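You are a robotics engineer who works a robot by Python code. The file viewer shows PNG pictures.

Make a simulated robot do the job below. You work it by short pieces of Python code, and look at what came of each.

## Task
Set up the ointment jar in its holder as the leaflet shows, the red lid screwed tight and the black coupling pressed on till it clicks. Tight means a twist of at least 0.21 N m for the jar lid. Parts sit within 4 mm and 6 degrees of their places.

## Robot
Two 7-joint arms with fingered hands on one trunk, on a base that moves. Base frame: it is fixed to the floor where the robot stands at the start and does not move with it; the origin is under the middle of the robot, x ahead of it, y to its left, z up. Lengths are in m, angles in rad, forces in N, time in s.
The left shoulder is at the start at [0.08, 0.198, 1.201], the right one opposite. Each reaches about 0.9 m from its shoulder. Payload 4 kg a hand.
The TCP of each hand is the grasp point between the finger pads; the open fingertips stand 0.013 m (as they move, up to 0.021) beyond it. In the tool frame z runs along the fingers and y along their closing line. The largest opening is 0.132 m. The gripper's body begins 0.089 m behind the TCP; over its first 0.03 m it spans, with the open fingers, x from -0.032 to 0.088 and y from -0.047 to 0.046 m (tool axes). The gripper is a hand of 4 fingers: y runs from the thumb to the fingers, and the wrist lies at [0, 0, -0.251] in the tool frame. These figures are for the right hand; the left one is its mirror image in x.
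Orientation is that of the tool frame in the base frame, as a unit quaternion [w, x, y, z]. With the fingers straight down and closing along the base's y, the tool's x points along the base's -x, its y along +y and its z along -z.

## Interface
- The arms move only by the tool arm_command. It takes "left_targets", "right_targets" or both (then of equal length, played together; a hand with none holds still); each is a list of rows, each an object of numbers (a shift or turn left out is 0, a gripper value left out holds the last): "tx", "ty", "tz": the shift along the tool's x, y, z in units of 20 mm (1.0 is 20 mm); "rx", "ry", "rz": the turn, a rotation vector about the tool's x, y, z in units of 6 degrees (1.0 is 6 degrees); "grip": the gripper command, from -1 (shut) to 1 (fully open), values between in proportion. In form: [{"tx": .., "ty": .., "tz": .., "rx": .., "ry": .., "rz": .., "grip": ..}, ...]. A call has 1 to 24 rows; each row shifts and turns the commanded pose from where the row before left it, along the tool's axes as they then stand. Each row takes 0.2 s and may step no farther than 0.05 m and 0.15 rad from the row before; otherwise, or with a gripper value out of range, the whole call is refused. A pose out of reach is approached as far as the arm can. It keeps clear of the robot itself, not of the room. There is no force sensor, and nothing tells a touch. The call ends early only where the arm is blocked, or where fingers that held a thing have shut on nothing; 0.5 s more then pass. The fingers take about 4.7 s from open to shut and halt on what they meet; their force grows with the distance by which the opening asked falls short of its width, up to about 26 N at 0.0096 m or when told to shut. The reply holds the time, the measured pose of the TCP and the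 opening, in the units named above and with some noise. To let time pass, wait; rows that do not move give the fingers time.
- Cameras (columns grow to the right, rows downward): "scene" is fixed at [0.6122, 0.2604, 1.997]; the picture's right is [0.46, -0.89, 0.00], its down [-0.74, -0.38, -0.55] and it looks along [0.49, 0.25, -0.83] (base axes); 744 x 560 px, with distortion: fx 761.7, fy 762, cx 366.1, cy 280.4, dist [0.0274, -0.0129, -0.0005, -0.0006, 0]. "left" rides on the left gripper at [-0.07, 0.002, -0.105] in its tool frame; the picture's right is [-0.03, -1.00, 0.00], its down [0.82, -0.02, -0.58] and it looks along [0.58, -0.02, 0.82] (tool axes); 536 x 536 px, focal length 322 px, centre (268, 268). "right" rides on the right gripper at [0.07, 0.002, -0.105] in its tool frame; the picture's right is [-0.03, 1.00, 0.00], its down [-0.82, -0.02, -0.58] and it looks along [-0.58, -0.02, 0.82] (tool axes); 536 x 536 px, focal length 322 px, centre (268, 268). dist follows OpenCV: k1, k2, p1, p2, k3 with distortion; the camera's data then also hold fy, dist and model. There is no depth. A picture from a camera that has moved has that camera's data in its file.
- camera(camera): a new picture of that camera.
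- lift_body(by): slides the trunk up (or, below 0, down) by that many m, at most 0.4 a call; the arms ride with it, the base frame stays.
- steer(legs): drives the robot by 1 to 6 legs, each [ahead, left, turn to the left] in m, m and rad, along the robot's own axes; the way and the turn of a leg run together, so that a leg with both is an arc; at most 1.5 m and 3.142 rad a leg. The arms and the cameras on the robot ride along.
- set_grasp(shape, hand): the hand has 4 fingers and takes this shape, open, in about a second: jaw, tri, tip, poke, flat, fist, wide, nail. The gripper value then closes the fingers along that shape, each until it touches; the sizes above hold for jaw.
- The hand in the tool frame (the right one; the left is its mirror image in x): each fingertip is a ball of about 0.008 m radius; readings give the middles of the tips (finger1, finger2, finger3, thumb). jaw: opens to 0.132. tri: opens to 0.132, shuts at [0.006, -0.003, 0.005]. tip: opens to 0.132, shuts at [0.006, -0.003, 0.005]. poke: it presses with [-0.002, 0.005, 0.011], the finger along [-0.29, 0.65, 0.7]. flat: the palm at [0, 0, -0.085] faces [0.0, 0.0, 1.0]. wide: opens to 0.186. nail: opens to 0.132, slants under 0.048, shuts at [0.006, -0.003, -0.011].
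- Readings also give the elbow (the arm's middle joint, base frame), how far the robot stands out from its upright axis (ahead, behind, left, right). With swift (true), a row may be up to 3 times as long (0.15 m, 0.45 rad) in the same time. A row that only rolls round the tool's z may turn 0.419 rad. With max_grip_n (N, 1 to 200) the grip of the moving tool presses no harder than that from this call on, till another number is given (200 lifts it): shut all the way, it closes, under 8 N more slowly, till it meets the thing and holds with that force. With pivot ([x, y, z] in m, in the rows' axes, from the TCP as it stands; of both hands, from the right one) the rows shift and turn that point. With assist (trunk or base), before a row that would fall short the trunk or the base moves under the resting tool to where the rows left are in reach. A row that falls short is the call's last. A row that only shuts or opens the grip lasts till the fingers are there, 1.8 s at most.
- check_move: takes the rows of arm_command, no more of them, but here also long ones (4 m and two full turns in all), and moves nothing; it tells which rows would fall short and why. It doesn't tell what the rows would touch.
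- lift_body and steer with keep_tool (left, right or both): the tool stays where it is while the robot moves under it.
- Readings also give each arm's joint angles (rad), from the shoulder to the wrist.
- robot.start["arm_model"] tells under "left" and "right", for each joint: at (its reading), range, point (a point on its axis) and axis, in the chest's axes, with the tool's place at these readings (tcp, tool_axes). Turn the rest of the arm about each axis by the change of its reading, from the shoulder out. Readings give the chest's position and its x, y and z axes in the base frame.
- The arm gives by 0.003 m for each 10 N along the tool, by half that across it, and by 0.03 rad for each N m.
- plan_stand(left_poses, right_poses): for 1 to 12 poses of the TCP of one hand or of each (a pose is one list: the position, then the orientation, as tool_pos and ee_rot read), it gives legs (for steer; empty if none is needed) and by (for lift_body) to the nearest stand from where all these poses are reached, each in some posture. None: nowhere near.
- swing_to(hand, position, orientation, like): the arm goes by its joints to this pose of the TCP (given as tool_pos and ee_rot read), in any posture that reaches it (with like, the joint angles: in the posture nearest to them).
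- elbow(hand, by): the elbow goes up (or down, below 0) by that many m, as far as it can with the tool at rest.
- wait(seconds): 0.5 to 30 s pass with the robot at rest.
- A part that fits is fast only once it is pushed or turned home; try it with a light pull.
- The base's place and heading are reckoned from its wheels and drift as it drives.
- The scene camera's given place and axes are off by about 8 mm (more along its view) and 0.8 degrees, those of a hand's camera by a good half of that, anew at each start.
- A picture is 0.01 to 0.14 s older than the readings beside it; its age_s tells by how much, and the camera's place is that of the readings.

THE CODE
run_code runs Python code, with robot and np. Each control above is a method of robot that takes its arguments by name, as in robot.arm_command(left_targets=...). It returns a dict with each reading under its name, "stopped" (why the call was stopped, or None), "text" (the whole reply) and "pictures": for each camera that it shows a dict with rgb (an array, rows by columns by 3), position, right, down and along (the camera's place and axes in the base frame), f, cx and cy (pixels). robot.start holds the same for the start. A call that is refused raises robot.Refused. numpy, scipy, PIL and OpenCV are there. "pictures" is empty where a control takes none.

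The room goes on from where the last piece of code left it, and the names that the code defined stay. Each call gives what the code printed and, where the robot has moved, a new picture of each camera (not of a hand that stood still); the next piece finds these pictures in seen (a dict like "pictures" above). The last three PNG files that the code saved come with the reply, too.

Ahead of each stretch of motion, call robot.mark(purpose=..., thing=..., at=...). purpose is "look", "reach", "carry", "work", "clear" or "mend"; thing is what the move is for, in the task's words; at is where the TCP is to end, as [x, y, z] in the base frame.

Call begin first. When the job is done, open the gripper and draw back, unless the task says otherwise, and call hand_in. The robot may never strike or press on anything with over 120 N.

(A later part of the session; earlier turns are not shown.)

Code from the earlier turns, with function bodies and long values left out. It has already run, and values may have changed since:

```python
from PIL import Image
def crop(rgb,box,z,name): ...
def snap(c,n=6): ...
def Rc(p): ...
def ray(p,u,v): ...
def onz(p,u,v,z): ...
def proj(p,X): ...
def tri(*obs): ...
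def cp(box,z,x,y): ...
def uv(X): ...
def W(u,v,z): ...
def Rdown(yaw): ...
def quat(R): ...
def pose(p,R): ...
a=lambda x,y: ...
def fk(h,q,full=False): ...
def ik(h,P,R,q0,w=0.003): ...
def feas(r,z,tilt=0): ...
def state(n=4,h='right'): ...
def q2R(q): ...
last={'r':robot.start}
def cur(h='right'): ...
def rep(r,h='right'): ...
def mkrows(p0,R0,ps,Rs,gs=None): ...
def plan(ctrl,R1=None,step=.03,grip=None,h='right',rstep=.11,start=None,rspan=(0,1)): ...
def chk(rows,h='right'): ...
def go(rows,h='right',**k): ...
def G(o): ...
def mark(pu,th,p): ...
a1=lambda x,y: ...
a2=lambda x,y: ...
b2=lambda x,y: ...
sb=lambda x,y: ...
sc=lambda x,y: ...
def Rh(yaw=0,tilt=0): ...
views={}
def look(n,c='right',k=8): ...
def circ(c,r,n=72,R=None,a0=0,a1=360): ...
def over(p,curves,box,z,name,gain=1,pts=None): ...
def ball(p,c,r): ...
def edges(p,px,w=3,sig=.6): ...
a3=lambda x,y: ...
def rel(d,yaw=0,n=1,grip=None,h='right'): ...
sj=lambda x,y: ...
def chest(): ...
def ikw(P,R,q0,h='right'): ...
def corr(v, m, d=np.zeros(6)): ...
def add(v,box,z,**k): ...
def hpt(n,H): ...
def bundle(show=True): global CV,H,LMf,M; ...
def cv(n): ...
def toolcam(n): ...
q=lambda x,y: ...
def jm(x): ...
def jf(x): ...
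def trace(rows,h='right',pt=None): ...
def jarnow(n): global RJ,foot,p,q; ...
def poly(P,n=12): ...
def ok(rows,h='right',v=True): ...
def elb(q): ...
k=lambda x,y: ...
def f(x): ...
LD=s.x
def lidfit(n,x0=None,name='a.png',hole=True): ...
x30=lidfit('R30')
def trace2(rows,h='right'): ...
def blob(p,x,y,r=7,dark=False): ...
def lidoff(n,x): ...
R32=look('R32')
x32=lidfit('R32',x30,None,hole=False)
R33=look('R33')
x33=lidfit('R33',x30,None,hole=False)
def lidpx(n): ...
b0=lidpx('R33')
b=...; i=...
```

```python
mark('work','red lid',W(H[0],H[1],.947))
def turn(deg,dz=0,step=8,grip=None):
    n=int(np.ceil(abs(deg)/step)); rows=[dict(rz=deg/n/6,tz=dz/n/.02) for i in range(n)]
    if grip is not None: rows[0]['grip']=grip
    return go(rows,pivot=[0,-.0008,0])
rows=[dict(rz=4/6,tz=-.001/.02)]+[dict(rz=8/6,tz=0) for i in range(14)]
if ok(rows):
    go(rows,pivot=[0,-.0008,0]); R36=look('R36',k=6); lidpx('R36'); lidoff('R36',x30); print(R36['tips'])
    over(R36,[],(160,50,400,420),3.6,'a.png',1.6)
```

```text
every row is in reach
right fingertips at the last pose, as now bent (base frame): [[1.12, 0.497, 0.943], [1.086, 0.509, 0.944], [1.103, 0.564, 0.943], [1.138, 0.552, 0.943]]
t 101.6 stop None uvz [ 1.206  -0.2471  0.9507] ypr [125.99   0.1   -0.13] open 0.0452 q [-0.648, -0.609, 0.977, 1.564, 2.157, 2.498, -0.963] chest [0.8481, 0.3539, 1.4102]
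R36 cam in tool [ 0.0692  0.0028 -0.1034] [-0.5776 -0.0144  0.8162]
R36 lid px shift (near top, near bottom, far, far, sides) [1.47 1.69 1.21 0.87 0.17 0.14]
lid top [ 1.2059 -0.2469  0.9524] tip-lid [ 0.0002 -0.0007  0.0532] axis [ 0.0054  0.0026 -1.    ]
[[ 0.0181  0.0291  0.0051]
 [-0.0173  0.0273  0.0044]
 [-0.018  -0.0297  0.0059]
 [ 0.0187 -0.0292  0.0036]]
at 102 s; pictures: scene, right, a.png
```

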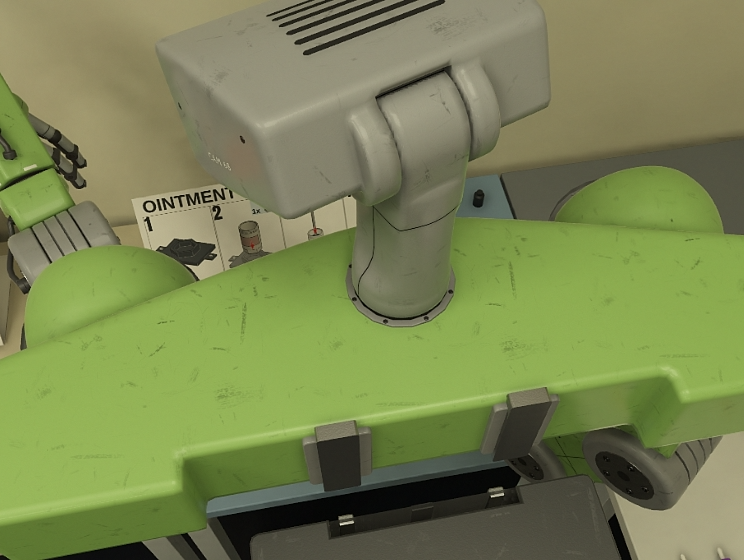

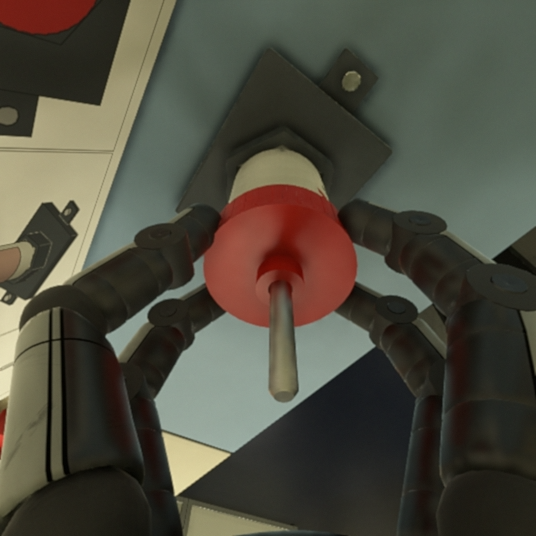

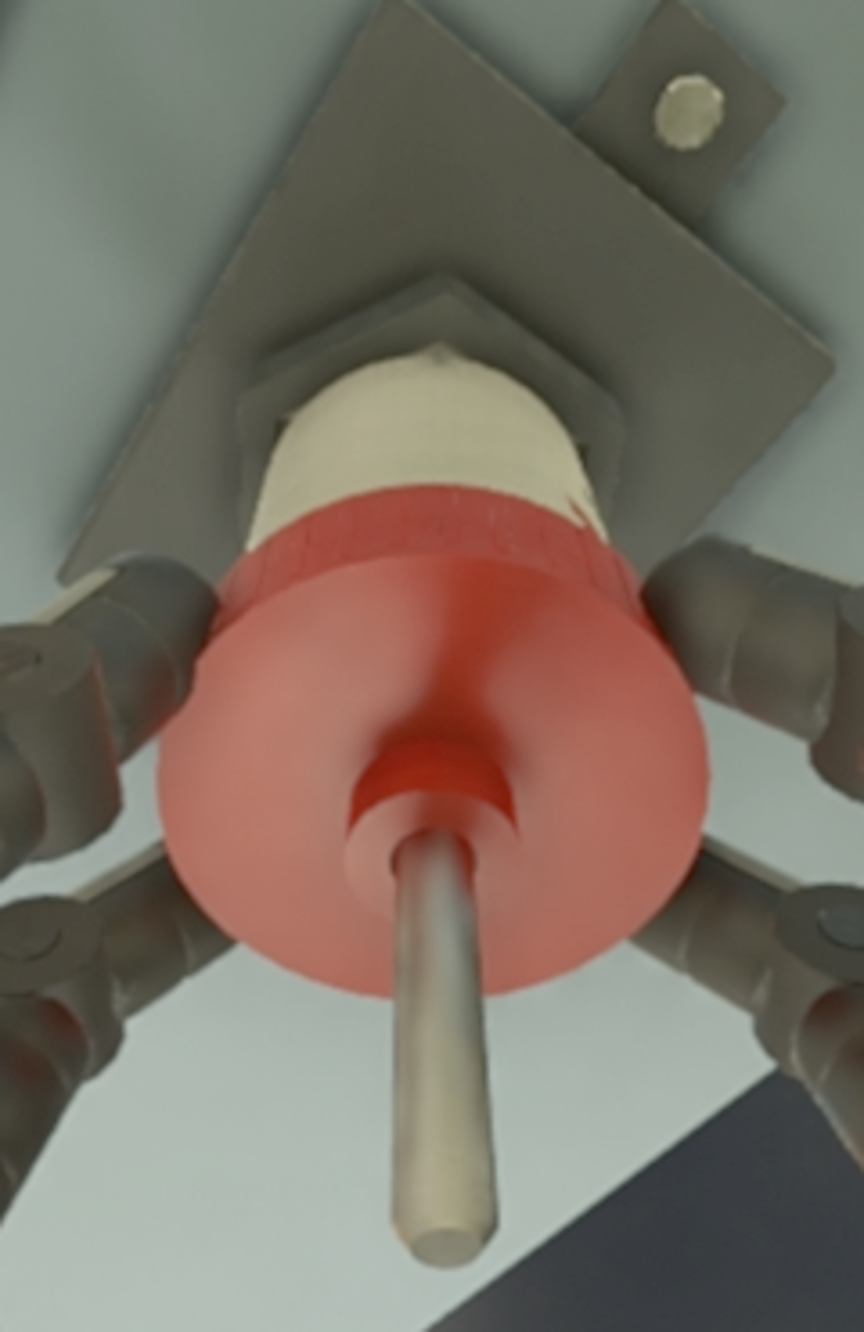

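```python
turn(128,.0012); R37=look('R37',k=6); lidpx('R37'); lidoff('R37',x30); print(R37['tips']); print([l for l in last['r']['text'].split('\n') if 'allow' in l])
over(R37,[],(160,50,400,420),3.6,'a.png',1.6)
```

```text
t 105.3 stop None uvz [ 1.2067 -0.2466  0.9497] ypr [-1.72 -0.07 -0.14] open 0.0452 q [-0.649, -0.363, 0.555, 1.838, 1.951, 2.742, 1.063] chest [0.8476, 0.3533, 1.4113]
R37 cam in tool [ 0.0696 -0.     -0.1035] [-0.5785 -0.0118  0.8157]
R37 lid px shift (near top, near bottom, far, far, sides) [ 1.43 -3.5   1.07  2.33 -0.12 -0.01]
lid top [ 1.2067 -0.248   0.9515] tip-lid [-0.0005  0.0004  0.0541] axis [ 0.0023 -0.0048 -1.    ]
[[ 0.0181  0.0291  0.0051]
 [-0.0173  0.0273  0.0044]
 [-0.018  -0.0297  0.0059]
 [ 0.0182 -0.0285  0.0039]]
["right joints allow a turn about the tool's z of: [1.92, -4.538]"]
at 105 s; pictures: scene, right, a.png
```

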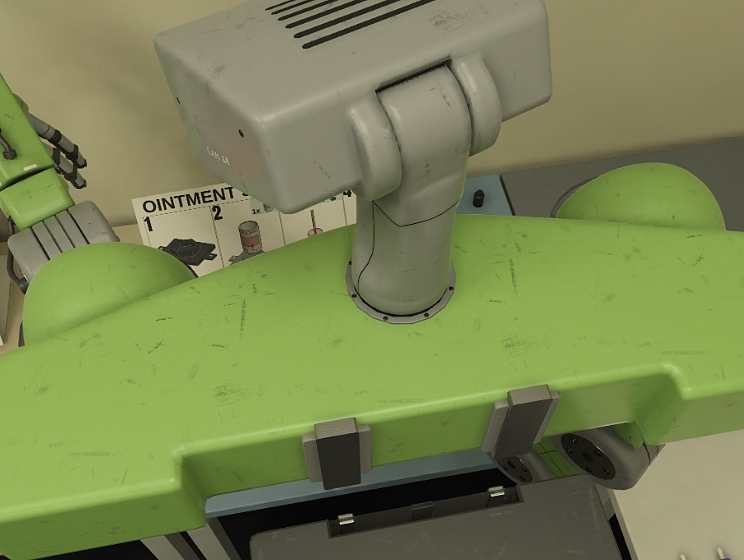

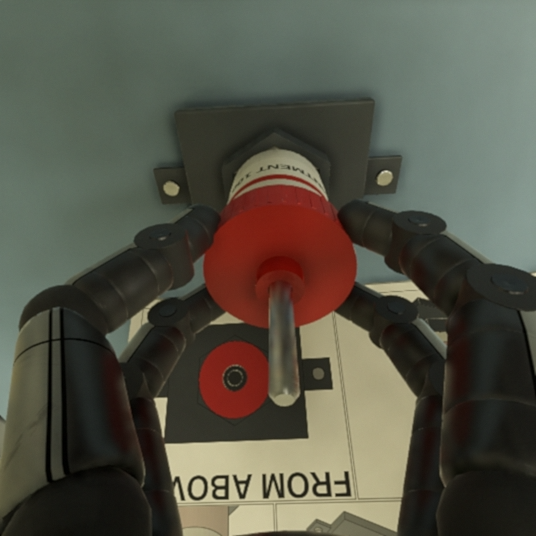

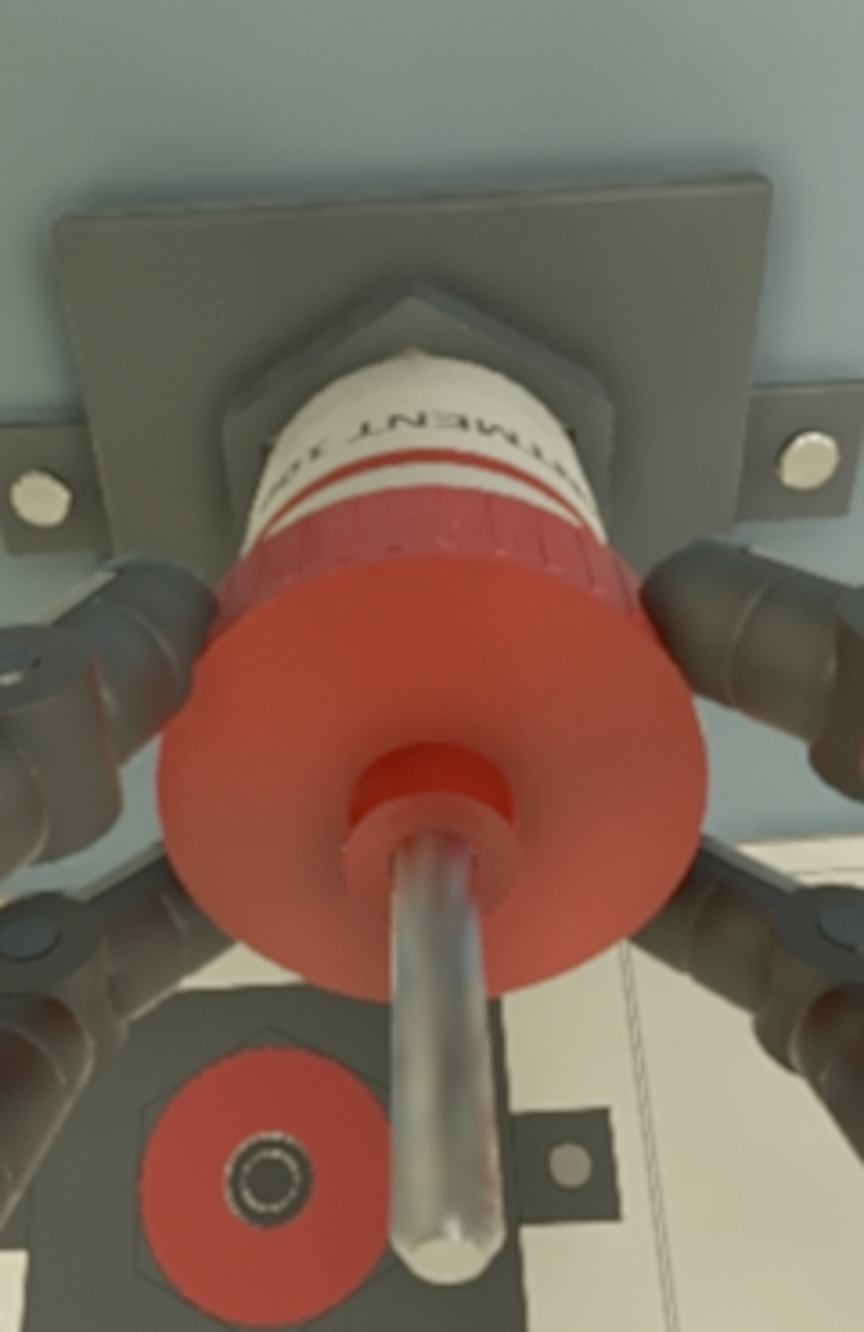

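```python
turn(56,.0004); R38=look('R38',k=6); lidpx('R38'); lidoff('R38',x30); print(R38['tips']); print([l for l in last['r']['text'].split('\n') if 'allow' in l])
over(R38,[],(160,50,400,420),3.6,'a.png',1.6)
def strip(ns,name='b.png',box=(190,125,370,240),z=5):
    ims=[Image.fromarray(np.clip(255*(views[n]['rgb']/255.)**(1/1.5),0,255).astype(np.uint8)).crop(box).resize(((box[2]-box[0])*z,(box[3]-box[1])*z),Image.BICUBIC) for n in ns]
    o=Image.new('RGB',(ims[0].width*2,ims[0].height*((len(ims)+1)//2)))
    for i,m in enumerate(ims): o.paste(m,(i%2*m.width,i//2*m.height))
    o.save(name)
strip(['R352','R36','R37','R38'])
```

```text
t 107.2 stop None uvz [ 1.2062 -0.2474  0.9479] ypr [-57.72  -0.07   0.25] open 0.0452 q [-0.646, -0.257, 0.358, 1.951, 1.885, 2.817, 1.97] chest [0.8465, 0.3528, 1.4151]
R38 cam in tool [ 0.0693  0.0015 -0.1046] [-0.58   -0.015   0.8146]
R38 lid px shift (near top, near bottom, far, far, sides) [ 2.21 -1.69  2.27  1.82  1.2  -0.24]
lid top [ 1.2057 -0.248   0.9502] tip-lid [0.0005 0.0004 0.0553] axis [ 0.0026 -0.0022 -1.    ]
[[ 0.0181  0.0291  0.0051]
 [-0.0173  0.0273  0.0044]
 [-0.018  -0.0297  0.0059]
 [ 0.0182 -0.0285  0.0039]]
["right joints allow a turn about the tool's z of: [1.047, -5.585]"]
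at 107 s; pictures: scene, right, a.png, b.png
```

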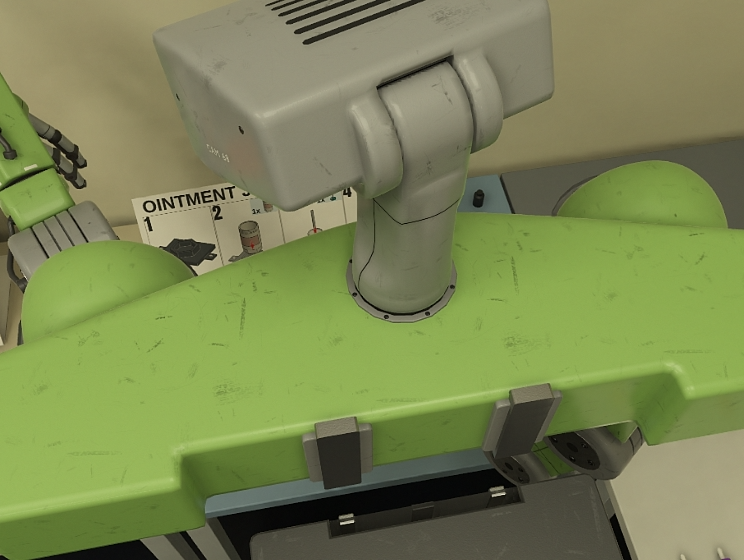

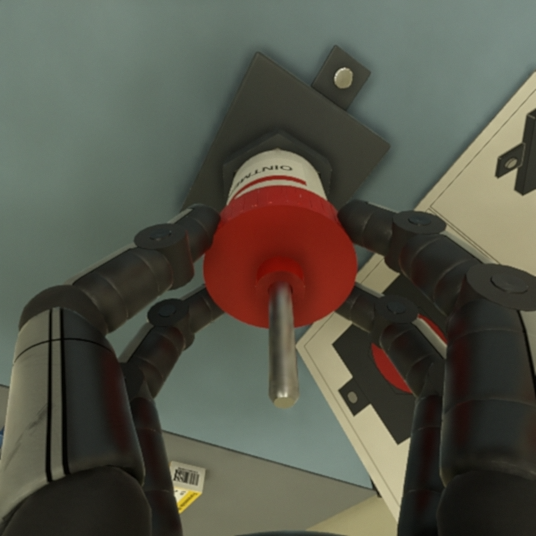

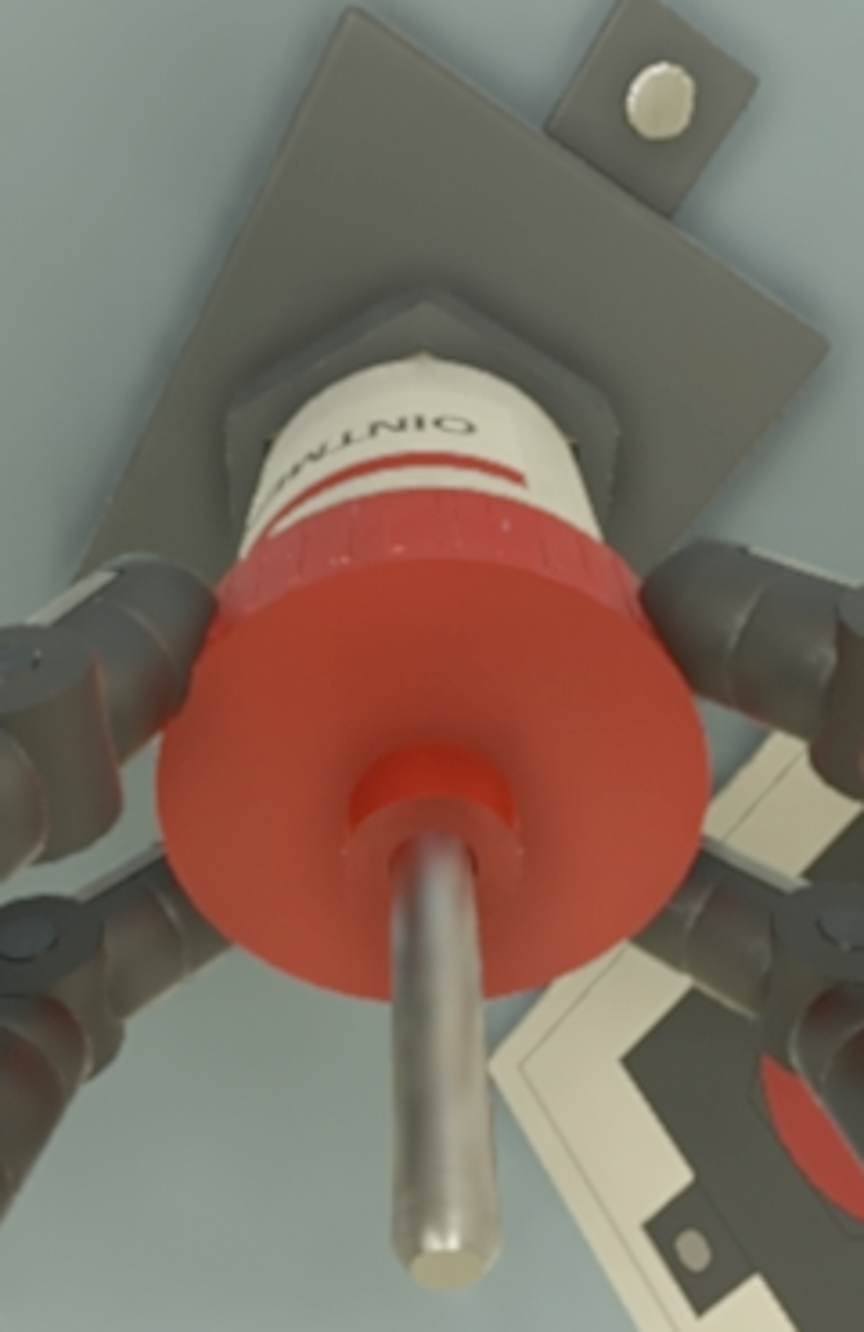

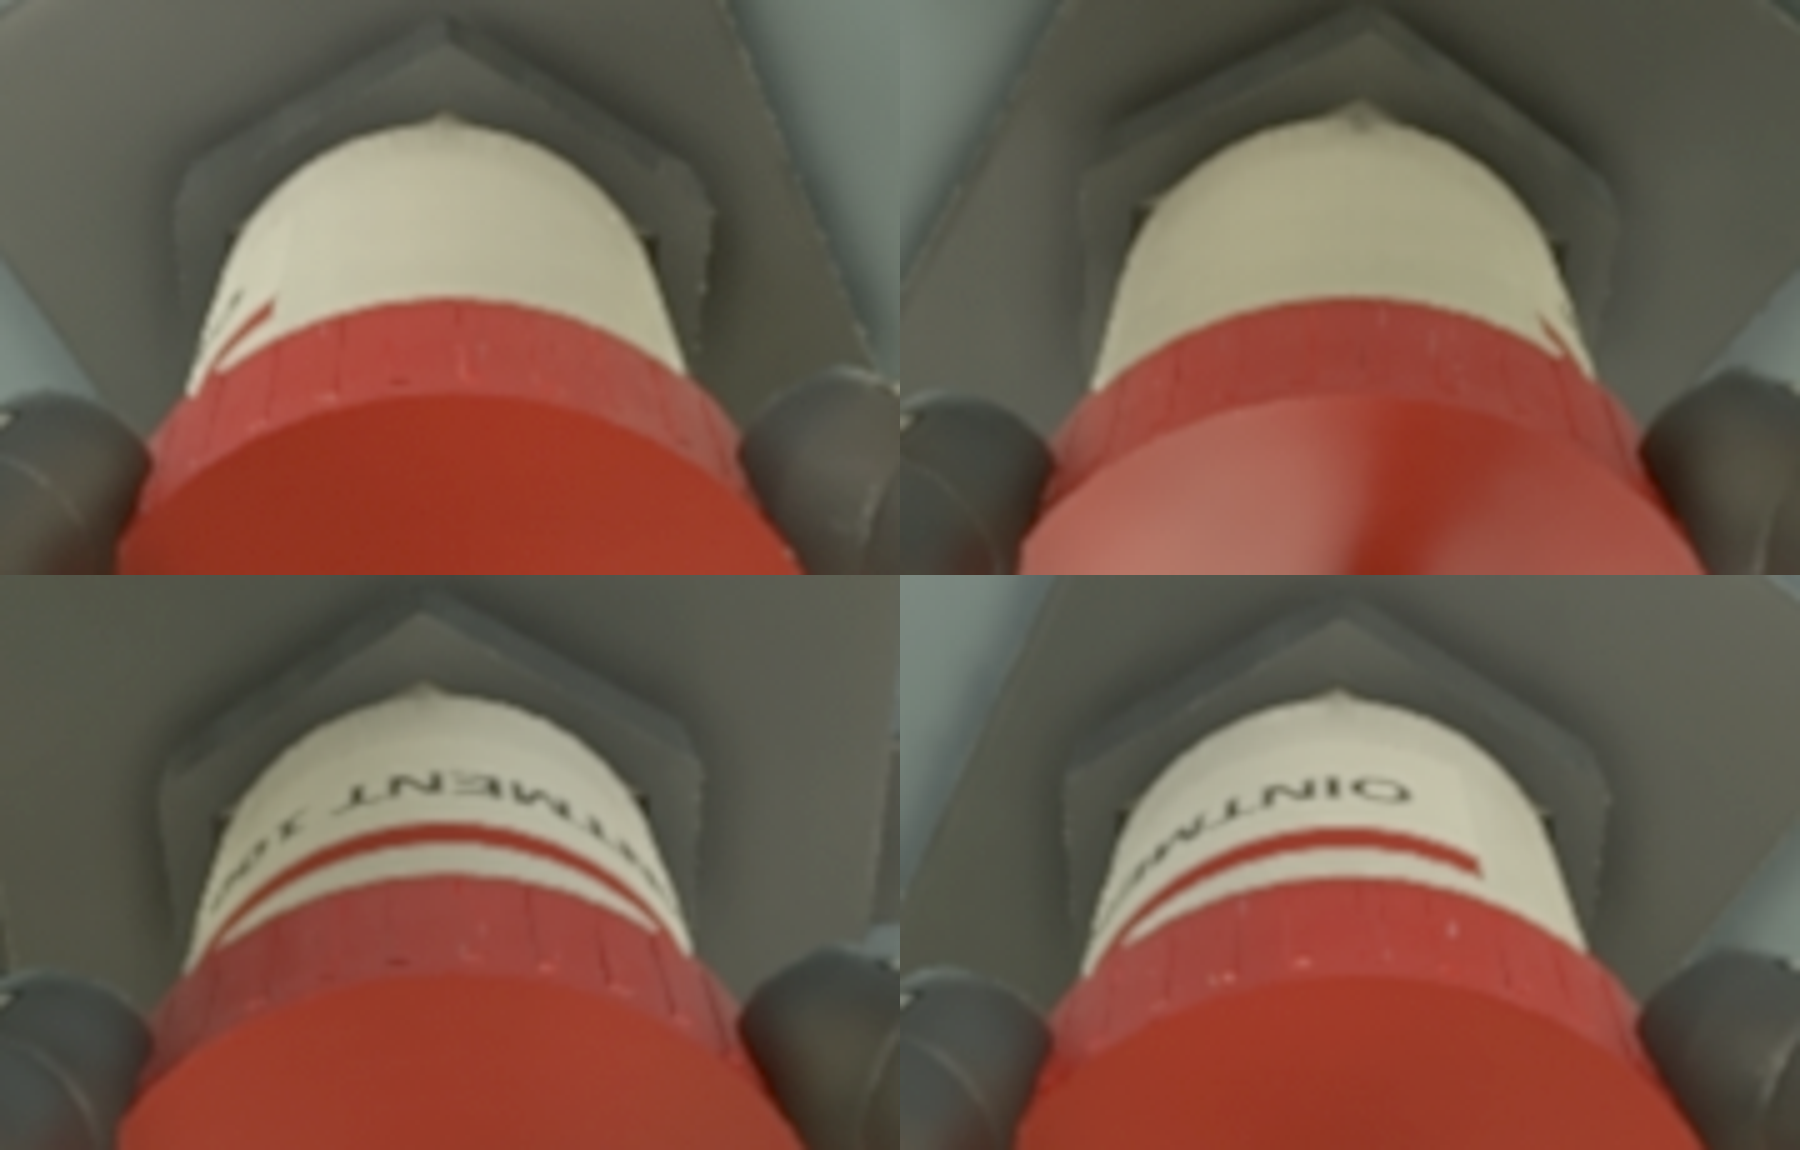

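```python
rows=[dict(rz=54/7/6) for i in range(7)]
if ok(rows):
    turn(54,0); R39=look('R39',k=6); lidpx('R39'); lidoff('R39',x30); print(R39['tips']); print([l for l in last['r']['text'].split('\n') if 'allow' in l])
    over(R39,[],(160,50,400,420),3.6,'a.png',1.6); strip(['R38','R39'])
```

```text
every row is in reach
right fingertips at the last pose, as now bent (base frame): [[1.134, 0.556, 0.941], [1.143, 0.521, 0.941], [1.088, 0.506, 0.94], [1.078, 0.54, 0.941]]
t 109.2 stop None uvz [ 1.2062 -0.2478  0.9476] ypr [-111.73    0.21    0.27] open 0.0452 q [-0.646, -0.159, 0.169, 2.058, 1.827, 2.878, 2.857] chest [0.847, 0.3541, 1.4187]
R39 cam in tool [ 0.0694  0.0031 -0.1039] [-0.5789 -0.0148  0.8153]
R39 lid px shift (near top, near bottom, far, far, sides) [2.08 1.53 1.76 1.79 0.25 0.09]
lid top [ 1.2061 -0.248   0.9496] tip-lid [0.     0.0004 0.056 ] axis [ 0.0024  0.0015 -1.    ]
[[ 0.0181  0.0291  0.0051]
 [-0.0173  0.0273  0.0044]
 [-0.018  -0.0297  0.0059]
 [ 0.0182 -0.0285  0.0039]]
["right joints allow a turn about the tool's z of: [0.0, -6.283]"]
at 109 s; pictures: scene, right, a.png, b.png
```

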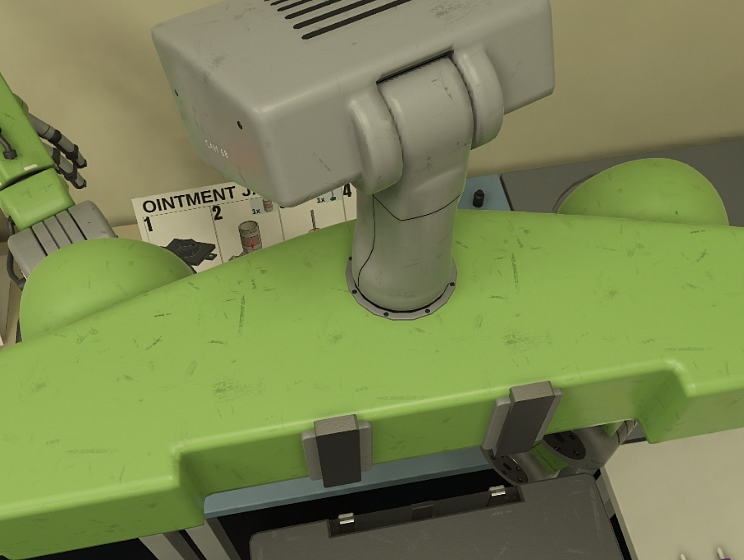

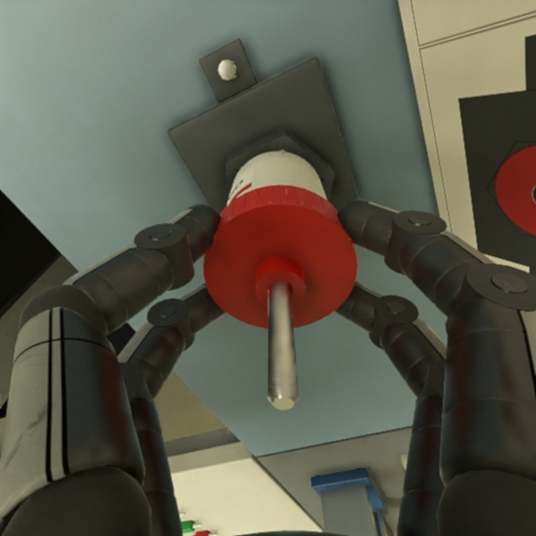

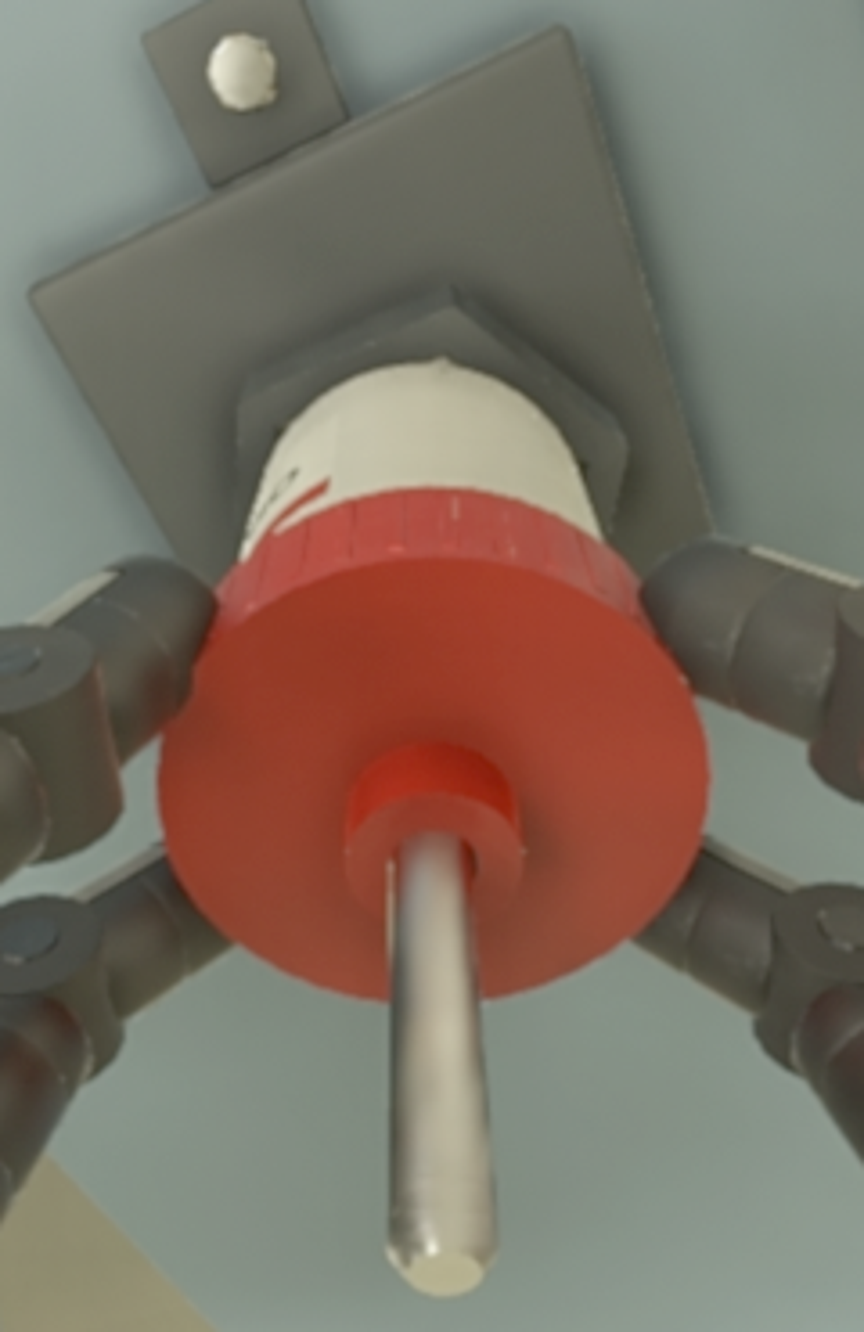

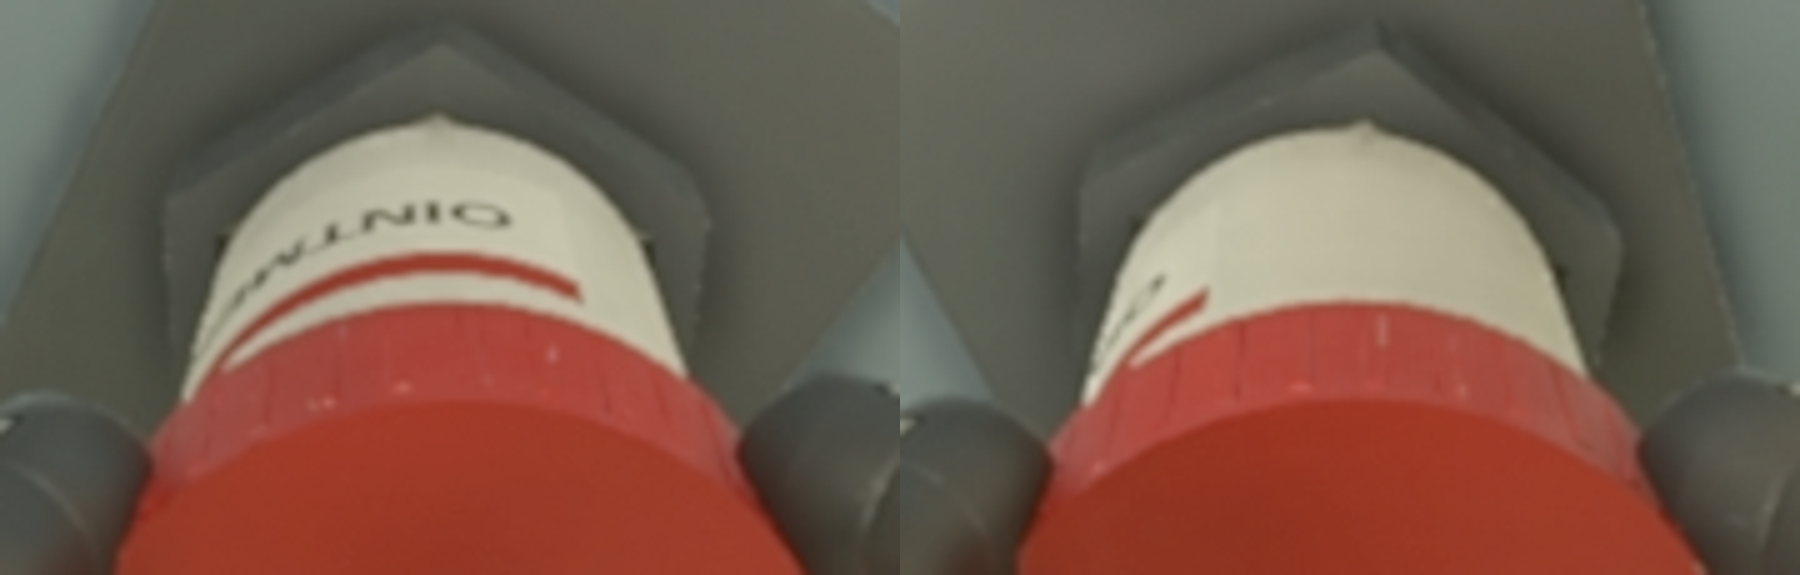

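```python
rows=[dict(grip=G(.056))]+[dict(rz=-a/6) for a in [12]+[22.4]*11+[11.6]]
if ok(rows):
    go(rows); R40=look('R40',k=6); x40=lidfit('R40',x30,'a.png',hole=False); lidpx('R40'); print(R40['tips']); lidoff('R40',x40)
```

```text
every row is in reach
right fingertips at the last pose, as now bent (base frame): [[1.136, 0.507, 0.94], [1.101, 0.498, 0.941], [1.086, 0.553, 0.94], [1.121, 0.563, 0.942]]
t 113.5 stop None uvz [ 1.2068 -0.2472  0.945 ] ypr [158.19   0.23   0.03] open 0.0556 q [-0.648, -0.653, 1.037, 1.484, 2.248, 2.37, -1.429] chest [0.8472, 0.354, 1.4179]
R40 cam in tool [ 0.0708  0.0025 -0.1055] [-0.5763 -0.0144  0.817 ]
R40 lid top in tool [-0.0009  0.0003 -0.0053] tilt [-0.2372 -0.3363] rms 0.35
R40 lid px shift (near top, near bottom, far, far, sides) [3.56 4.65 4.57 4.54 4.04 0.92]
[[ 0.0185  0.036   0.0051]
 [-0.0178  0.0359  0.0043]
 [-0.0181 -0.0357  0.0049]
 [ 0.0193 -0.0362  0.0042]]
lid top [ 1.206  -0.2477  0.9508] tip-lid [0.0001 0.0001 0.0548] axis [-0.0027 -0.0033 -1.    ]
at 113 s; pictures: scene, right, a.png
```

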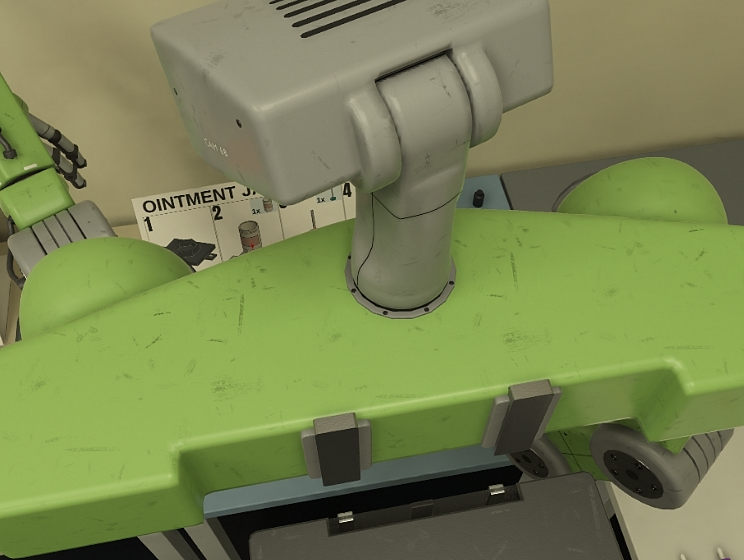

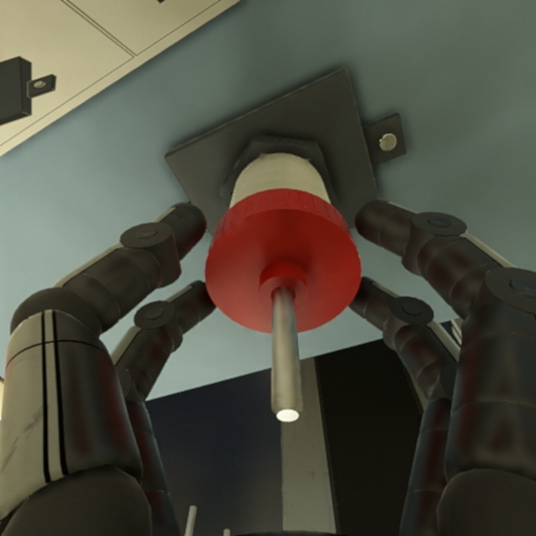

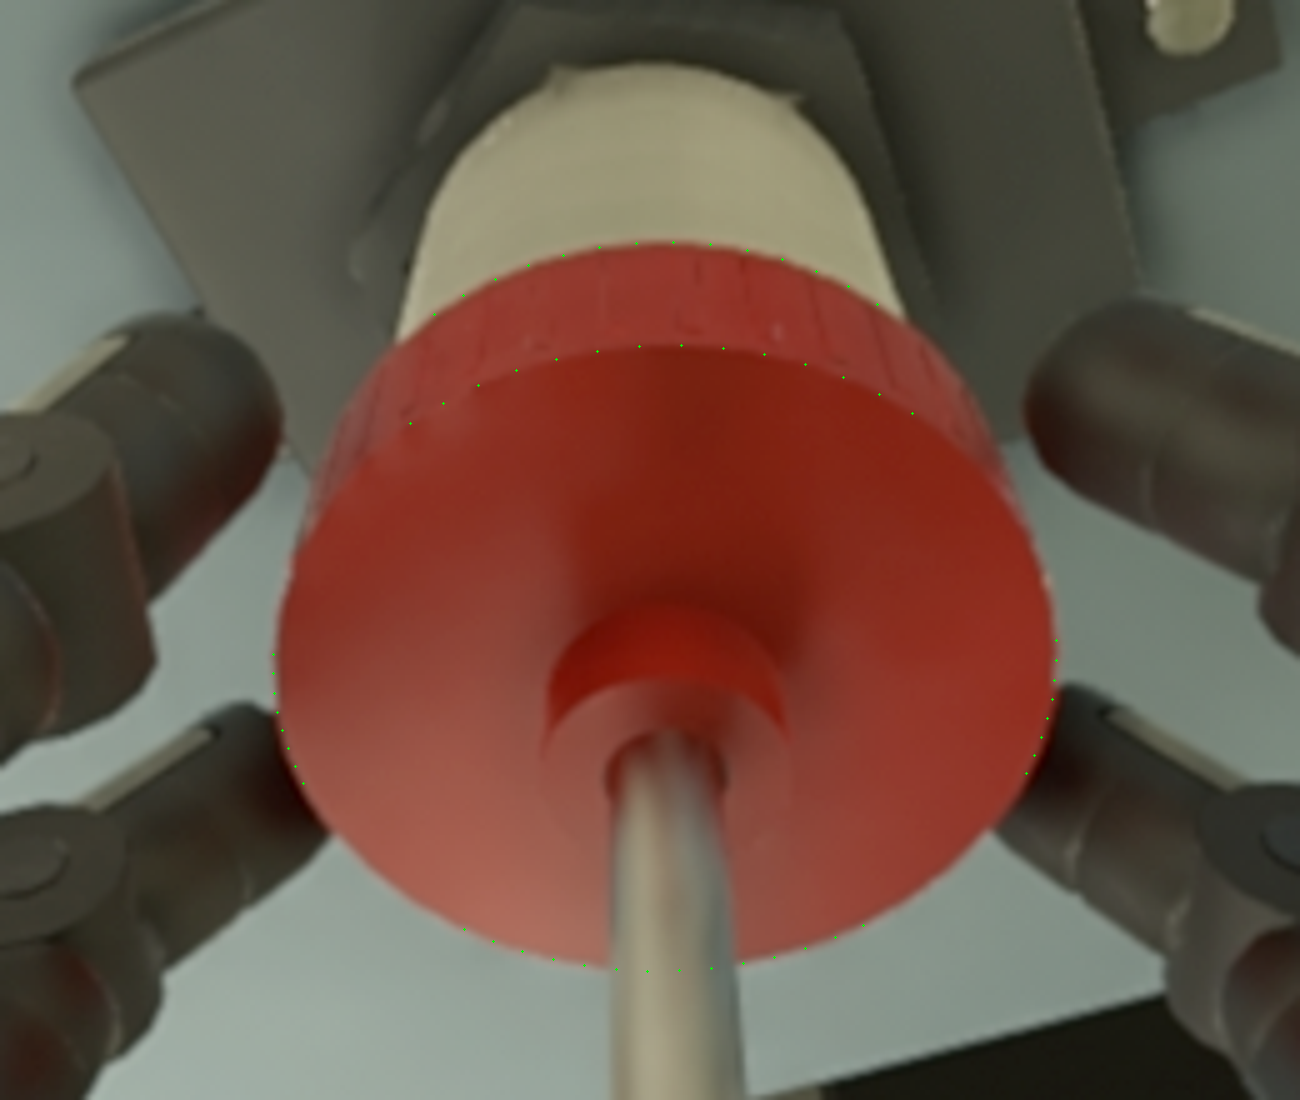

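```python
go([dict(tx=-.0009/.02,ty=.0004/.02,tz=-.0015/.02,grip=G(.051)),dict(grip=G(.0385))])
R41=look('R41',k=6); lidpx('R41'); print(R41['tips'])
def turn(deg,dz=0,step=12):
    n=int(np.ceil(abs(deg)/(step if dz==0 else 8))); return go([dict(rz=deg/n/6,tz=dz/n/.02) for i in range(n)])
turn(96,.0018); R42=look('R42',k=6); lidpx('R42'); x42=lidfit('R42',x30,None,hole=False); lidoff('R42',x42); print(R42['tips'])
over(R42,[],(160,50,400,440),3.4,'a.png',1.6); strip(['R41','R42'])
```

```text
t 114.9 stop None uvz [ 1.2064 -0.2472  0.947 ] ypr [157.96   0.24  -0.08] open 0.0428 q [-0.649, -0.693, 1.096, 1.44, 2.281, 2.323, -1.395] chest [0.847, 0.3532, 1.4206]
R41 cam in tool [ 0.0687  0.0024 -0.1042] [-0.5767 -0.015   0.8169]
R41 lid px shift (near top, near bottom, far, far, sides) [2.44 2.28 3.16 2.36 1.98 0.41]
[[ 0.018   0.0295  0.0047]
 [-0.0184  0.0275  0.005 ]
 [-0.0178 -0.0288  0.0049]
 [ 0.0186 -0.0296  0.0054]]
t 117.7 stop None uvz [ 1.2055 -0.2491  0.9464] ypr [62.14 -0.06 -0.25] open 0.0433 q [-0.648, -0.522, 0.803, 1.649, 2.162, 2.491, 0.161] chest [0.8472, 0.3531, 1.4207]
R42 cam in tool [ 0.0685  0.0017 -0.1035] [-0.5778 -0.0138  0.8161]
R42 lid px shift (near top, near bottom, far, far, sides) [ 2.65 -0.85  3.14  2.9   1.86 -0.86]
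R42 lid top in tool [-0.0003 -0.0003 -0.0038] tilt [0.0752 0.0183] rms 0.42
lid top [ 1.2062 -0.2484  0.9496] tip-lid [-0.0001  0.0008  0.0559] axis [ 0.0051 -0.0016 -1.    ]
[[ 0.018   0.0295  0.0047]
 [-0.0184  0.0275  0.005 ]
 [-0.0178 -0.0288  0.0049]
 [ 0.0186 -0.0296  0.0054]]
at 118 s; pictures: scene, right, a.png, b.png
```

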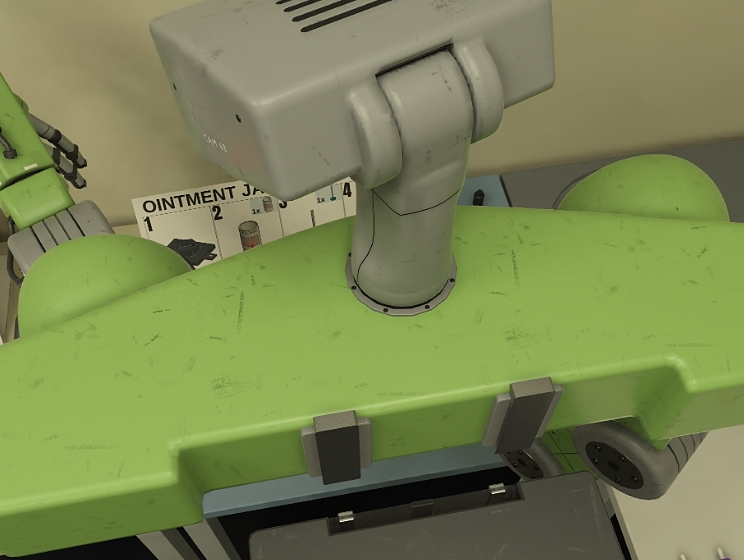

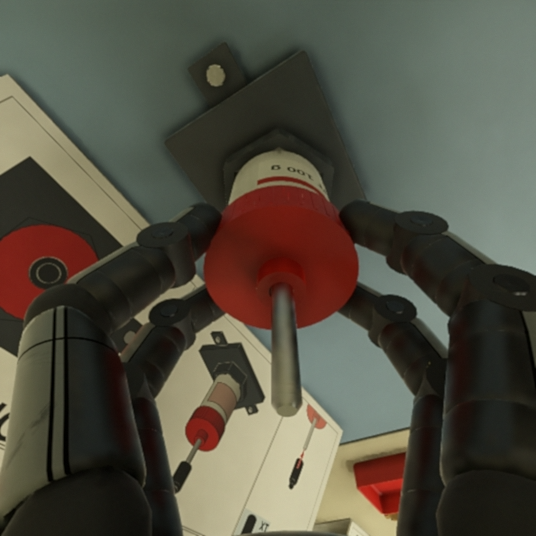

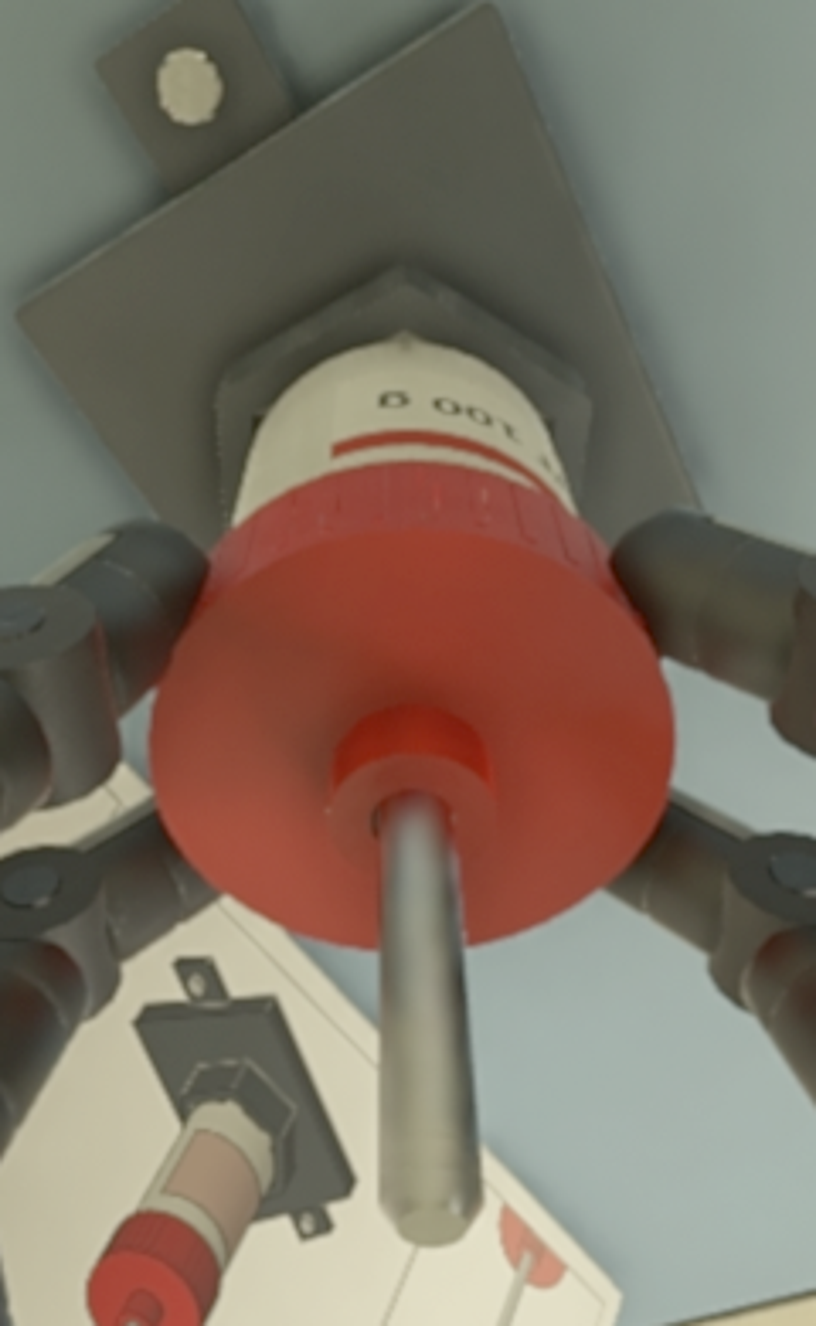

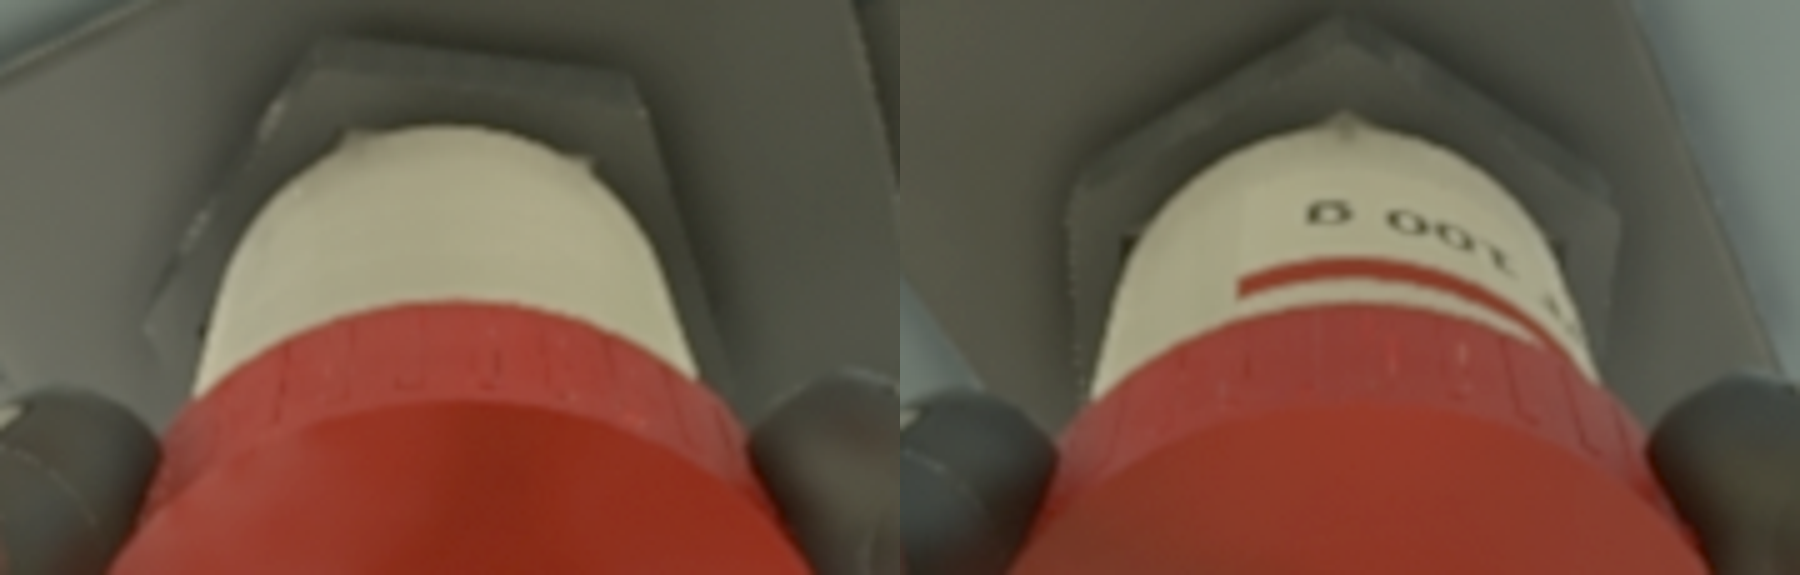

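```python
turn(64,.0006); R43=look('R43',k=6); lidpx('R43'); x43=lidfit('R43',x42,None,hole=False); lidoff('R43',x43); print(R43['tips'])
over(R43,[],(160,50,400,440),3.4,'a.png',1.6); strip(['R42','R43','R37'])
```

```text
t 119.6 stop None uvz [ 1.2057 -0.2492  0.9459] ypr [-1.57 -0.33 -0.1 ] open 0.0433 q [-0.649, -0.403, 0.597, 1.789, 2.068, 2.604, 1.182] chest [0.8471, 0.3534, 1.4206]
R43 cam in tool [ 0.0687  0.0014 -0.1041] [-0.5761 -0.0155  0.8172]
R43 lid px shift (near top, near bottom, far, far, sides) [ 2.54 -2.75  3.28  3.3   2.01  0.31]
R43 lid top in tool [ 0.     -0.0003 -0.0043] tilt [0.0783 0.0403] rms 0.7
lid top [ 1.2062 -0.2497  0.9499] tip-lid [-0.0001  0.0021  0.0557] axis [ 0.0041 -0.0037 -1.    ]
[[ 0.018   0.0295  0.0047]
 [-0.0184  0.0275  0.005 ]
 [-0.0178 -0.0288  0.0049]
 [ 0.0186 -0.0296  0.0054]]
at 120 s; pictures: scene, right, a.png, b.png
```

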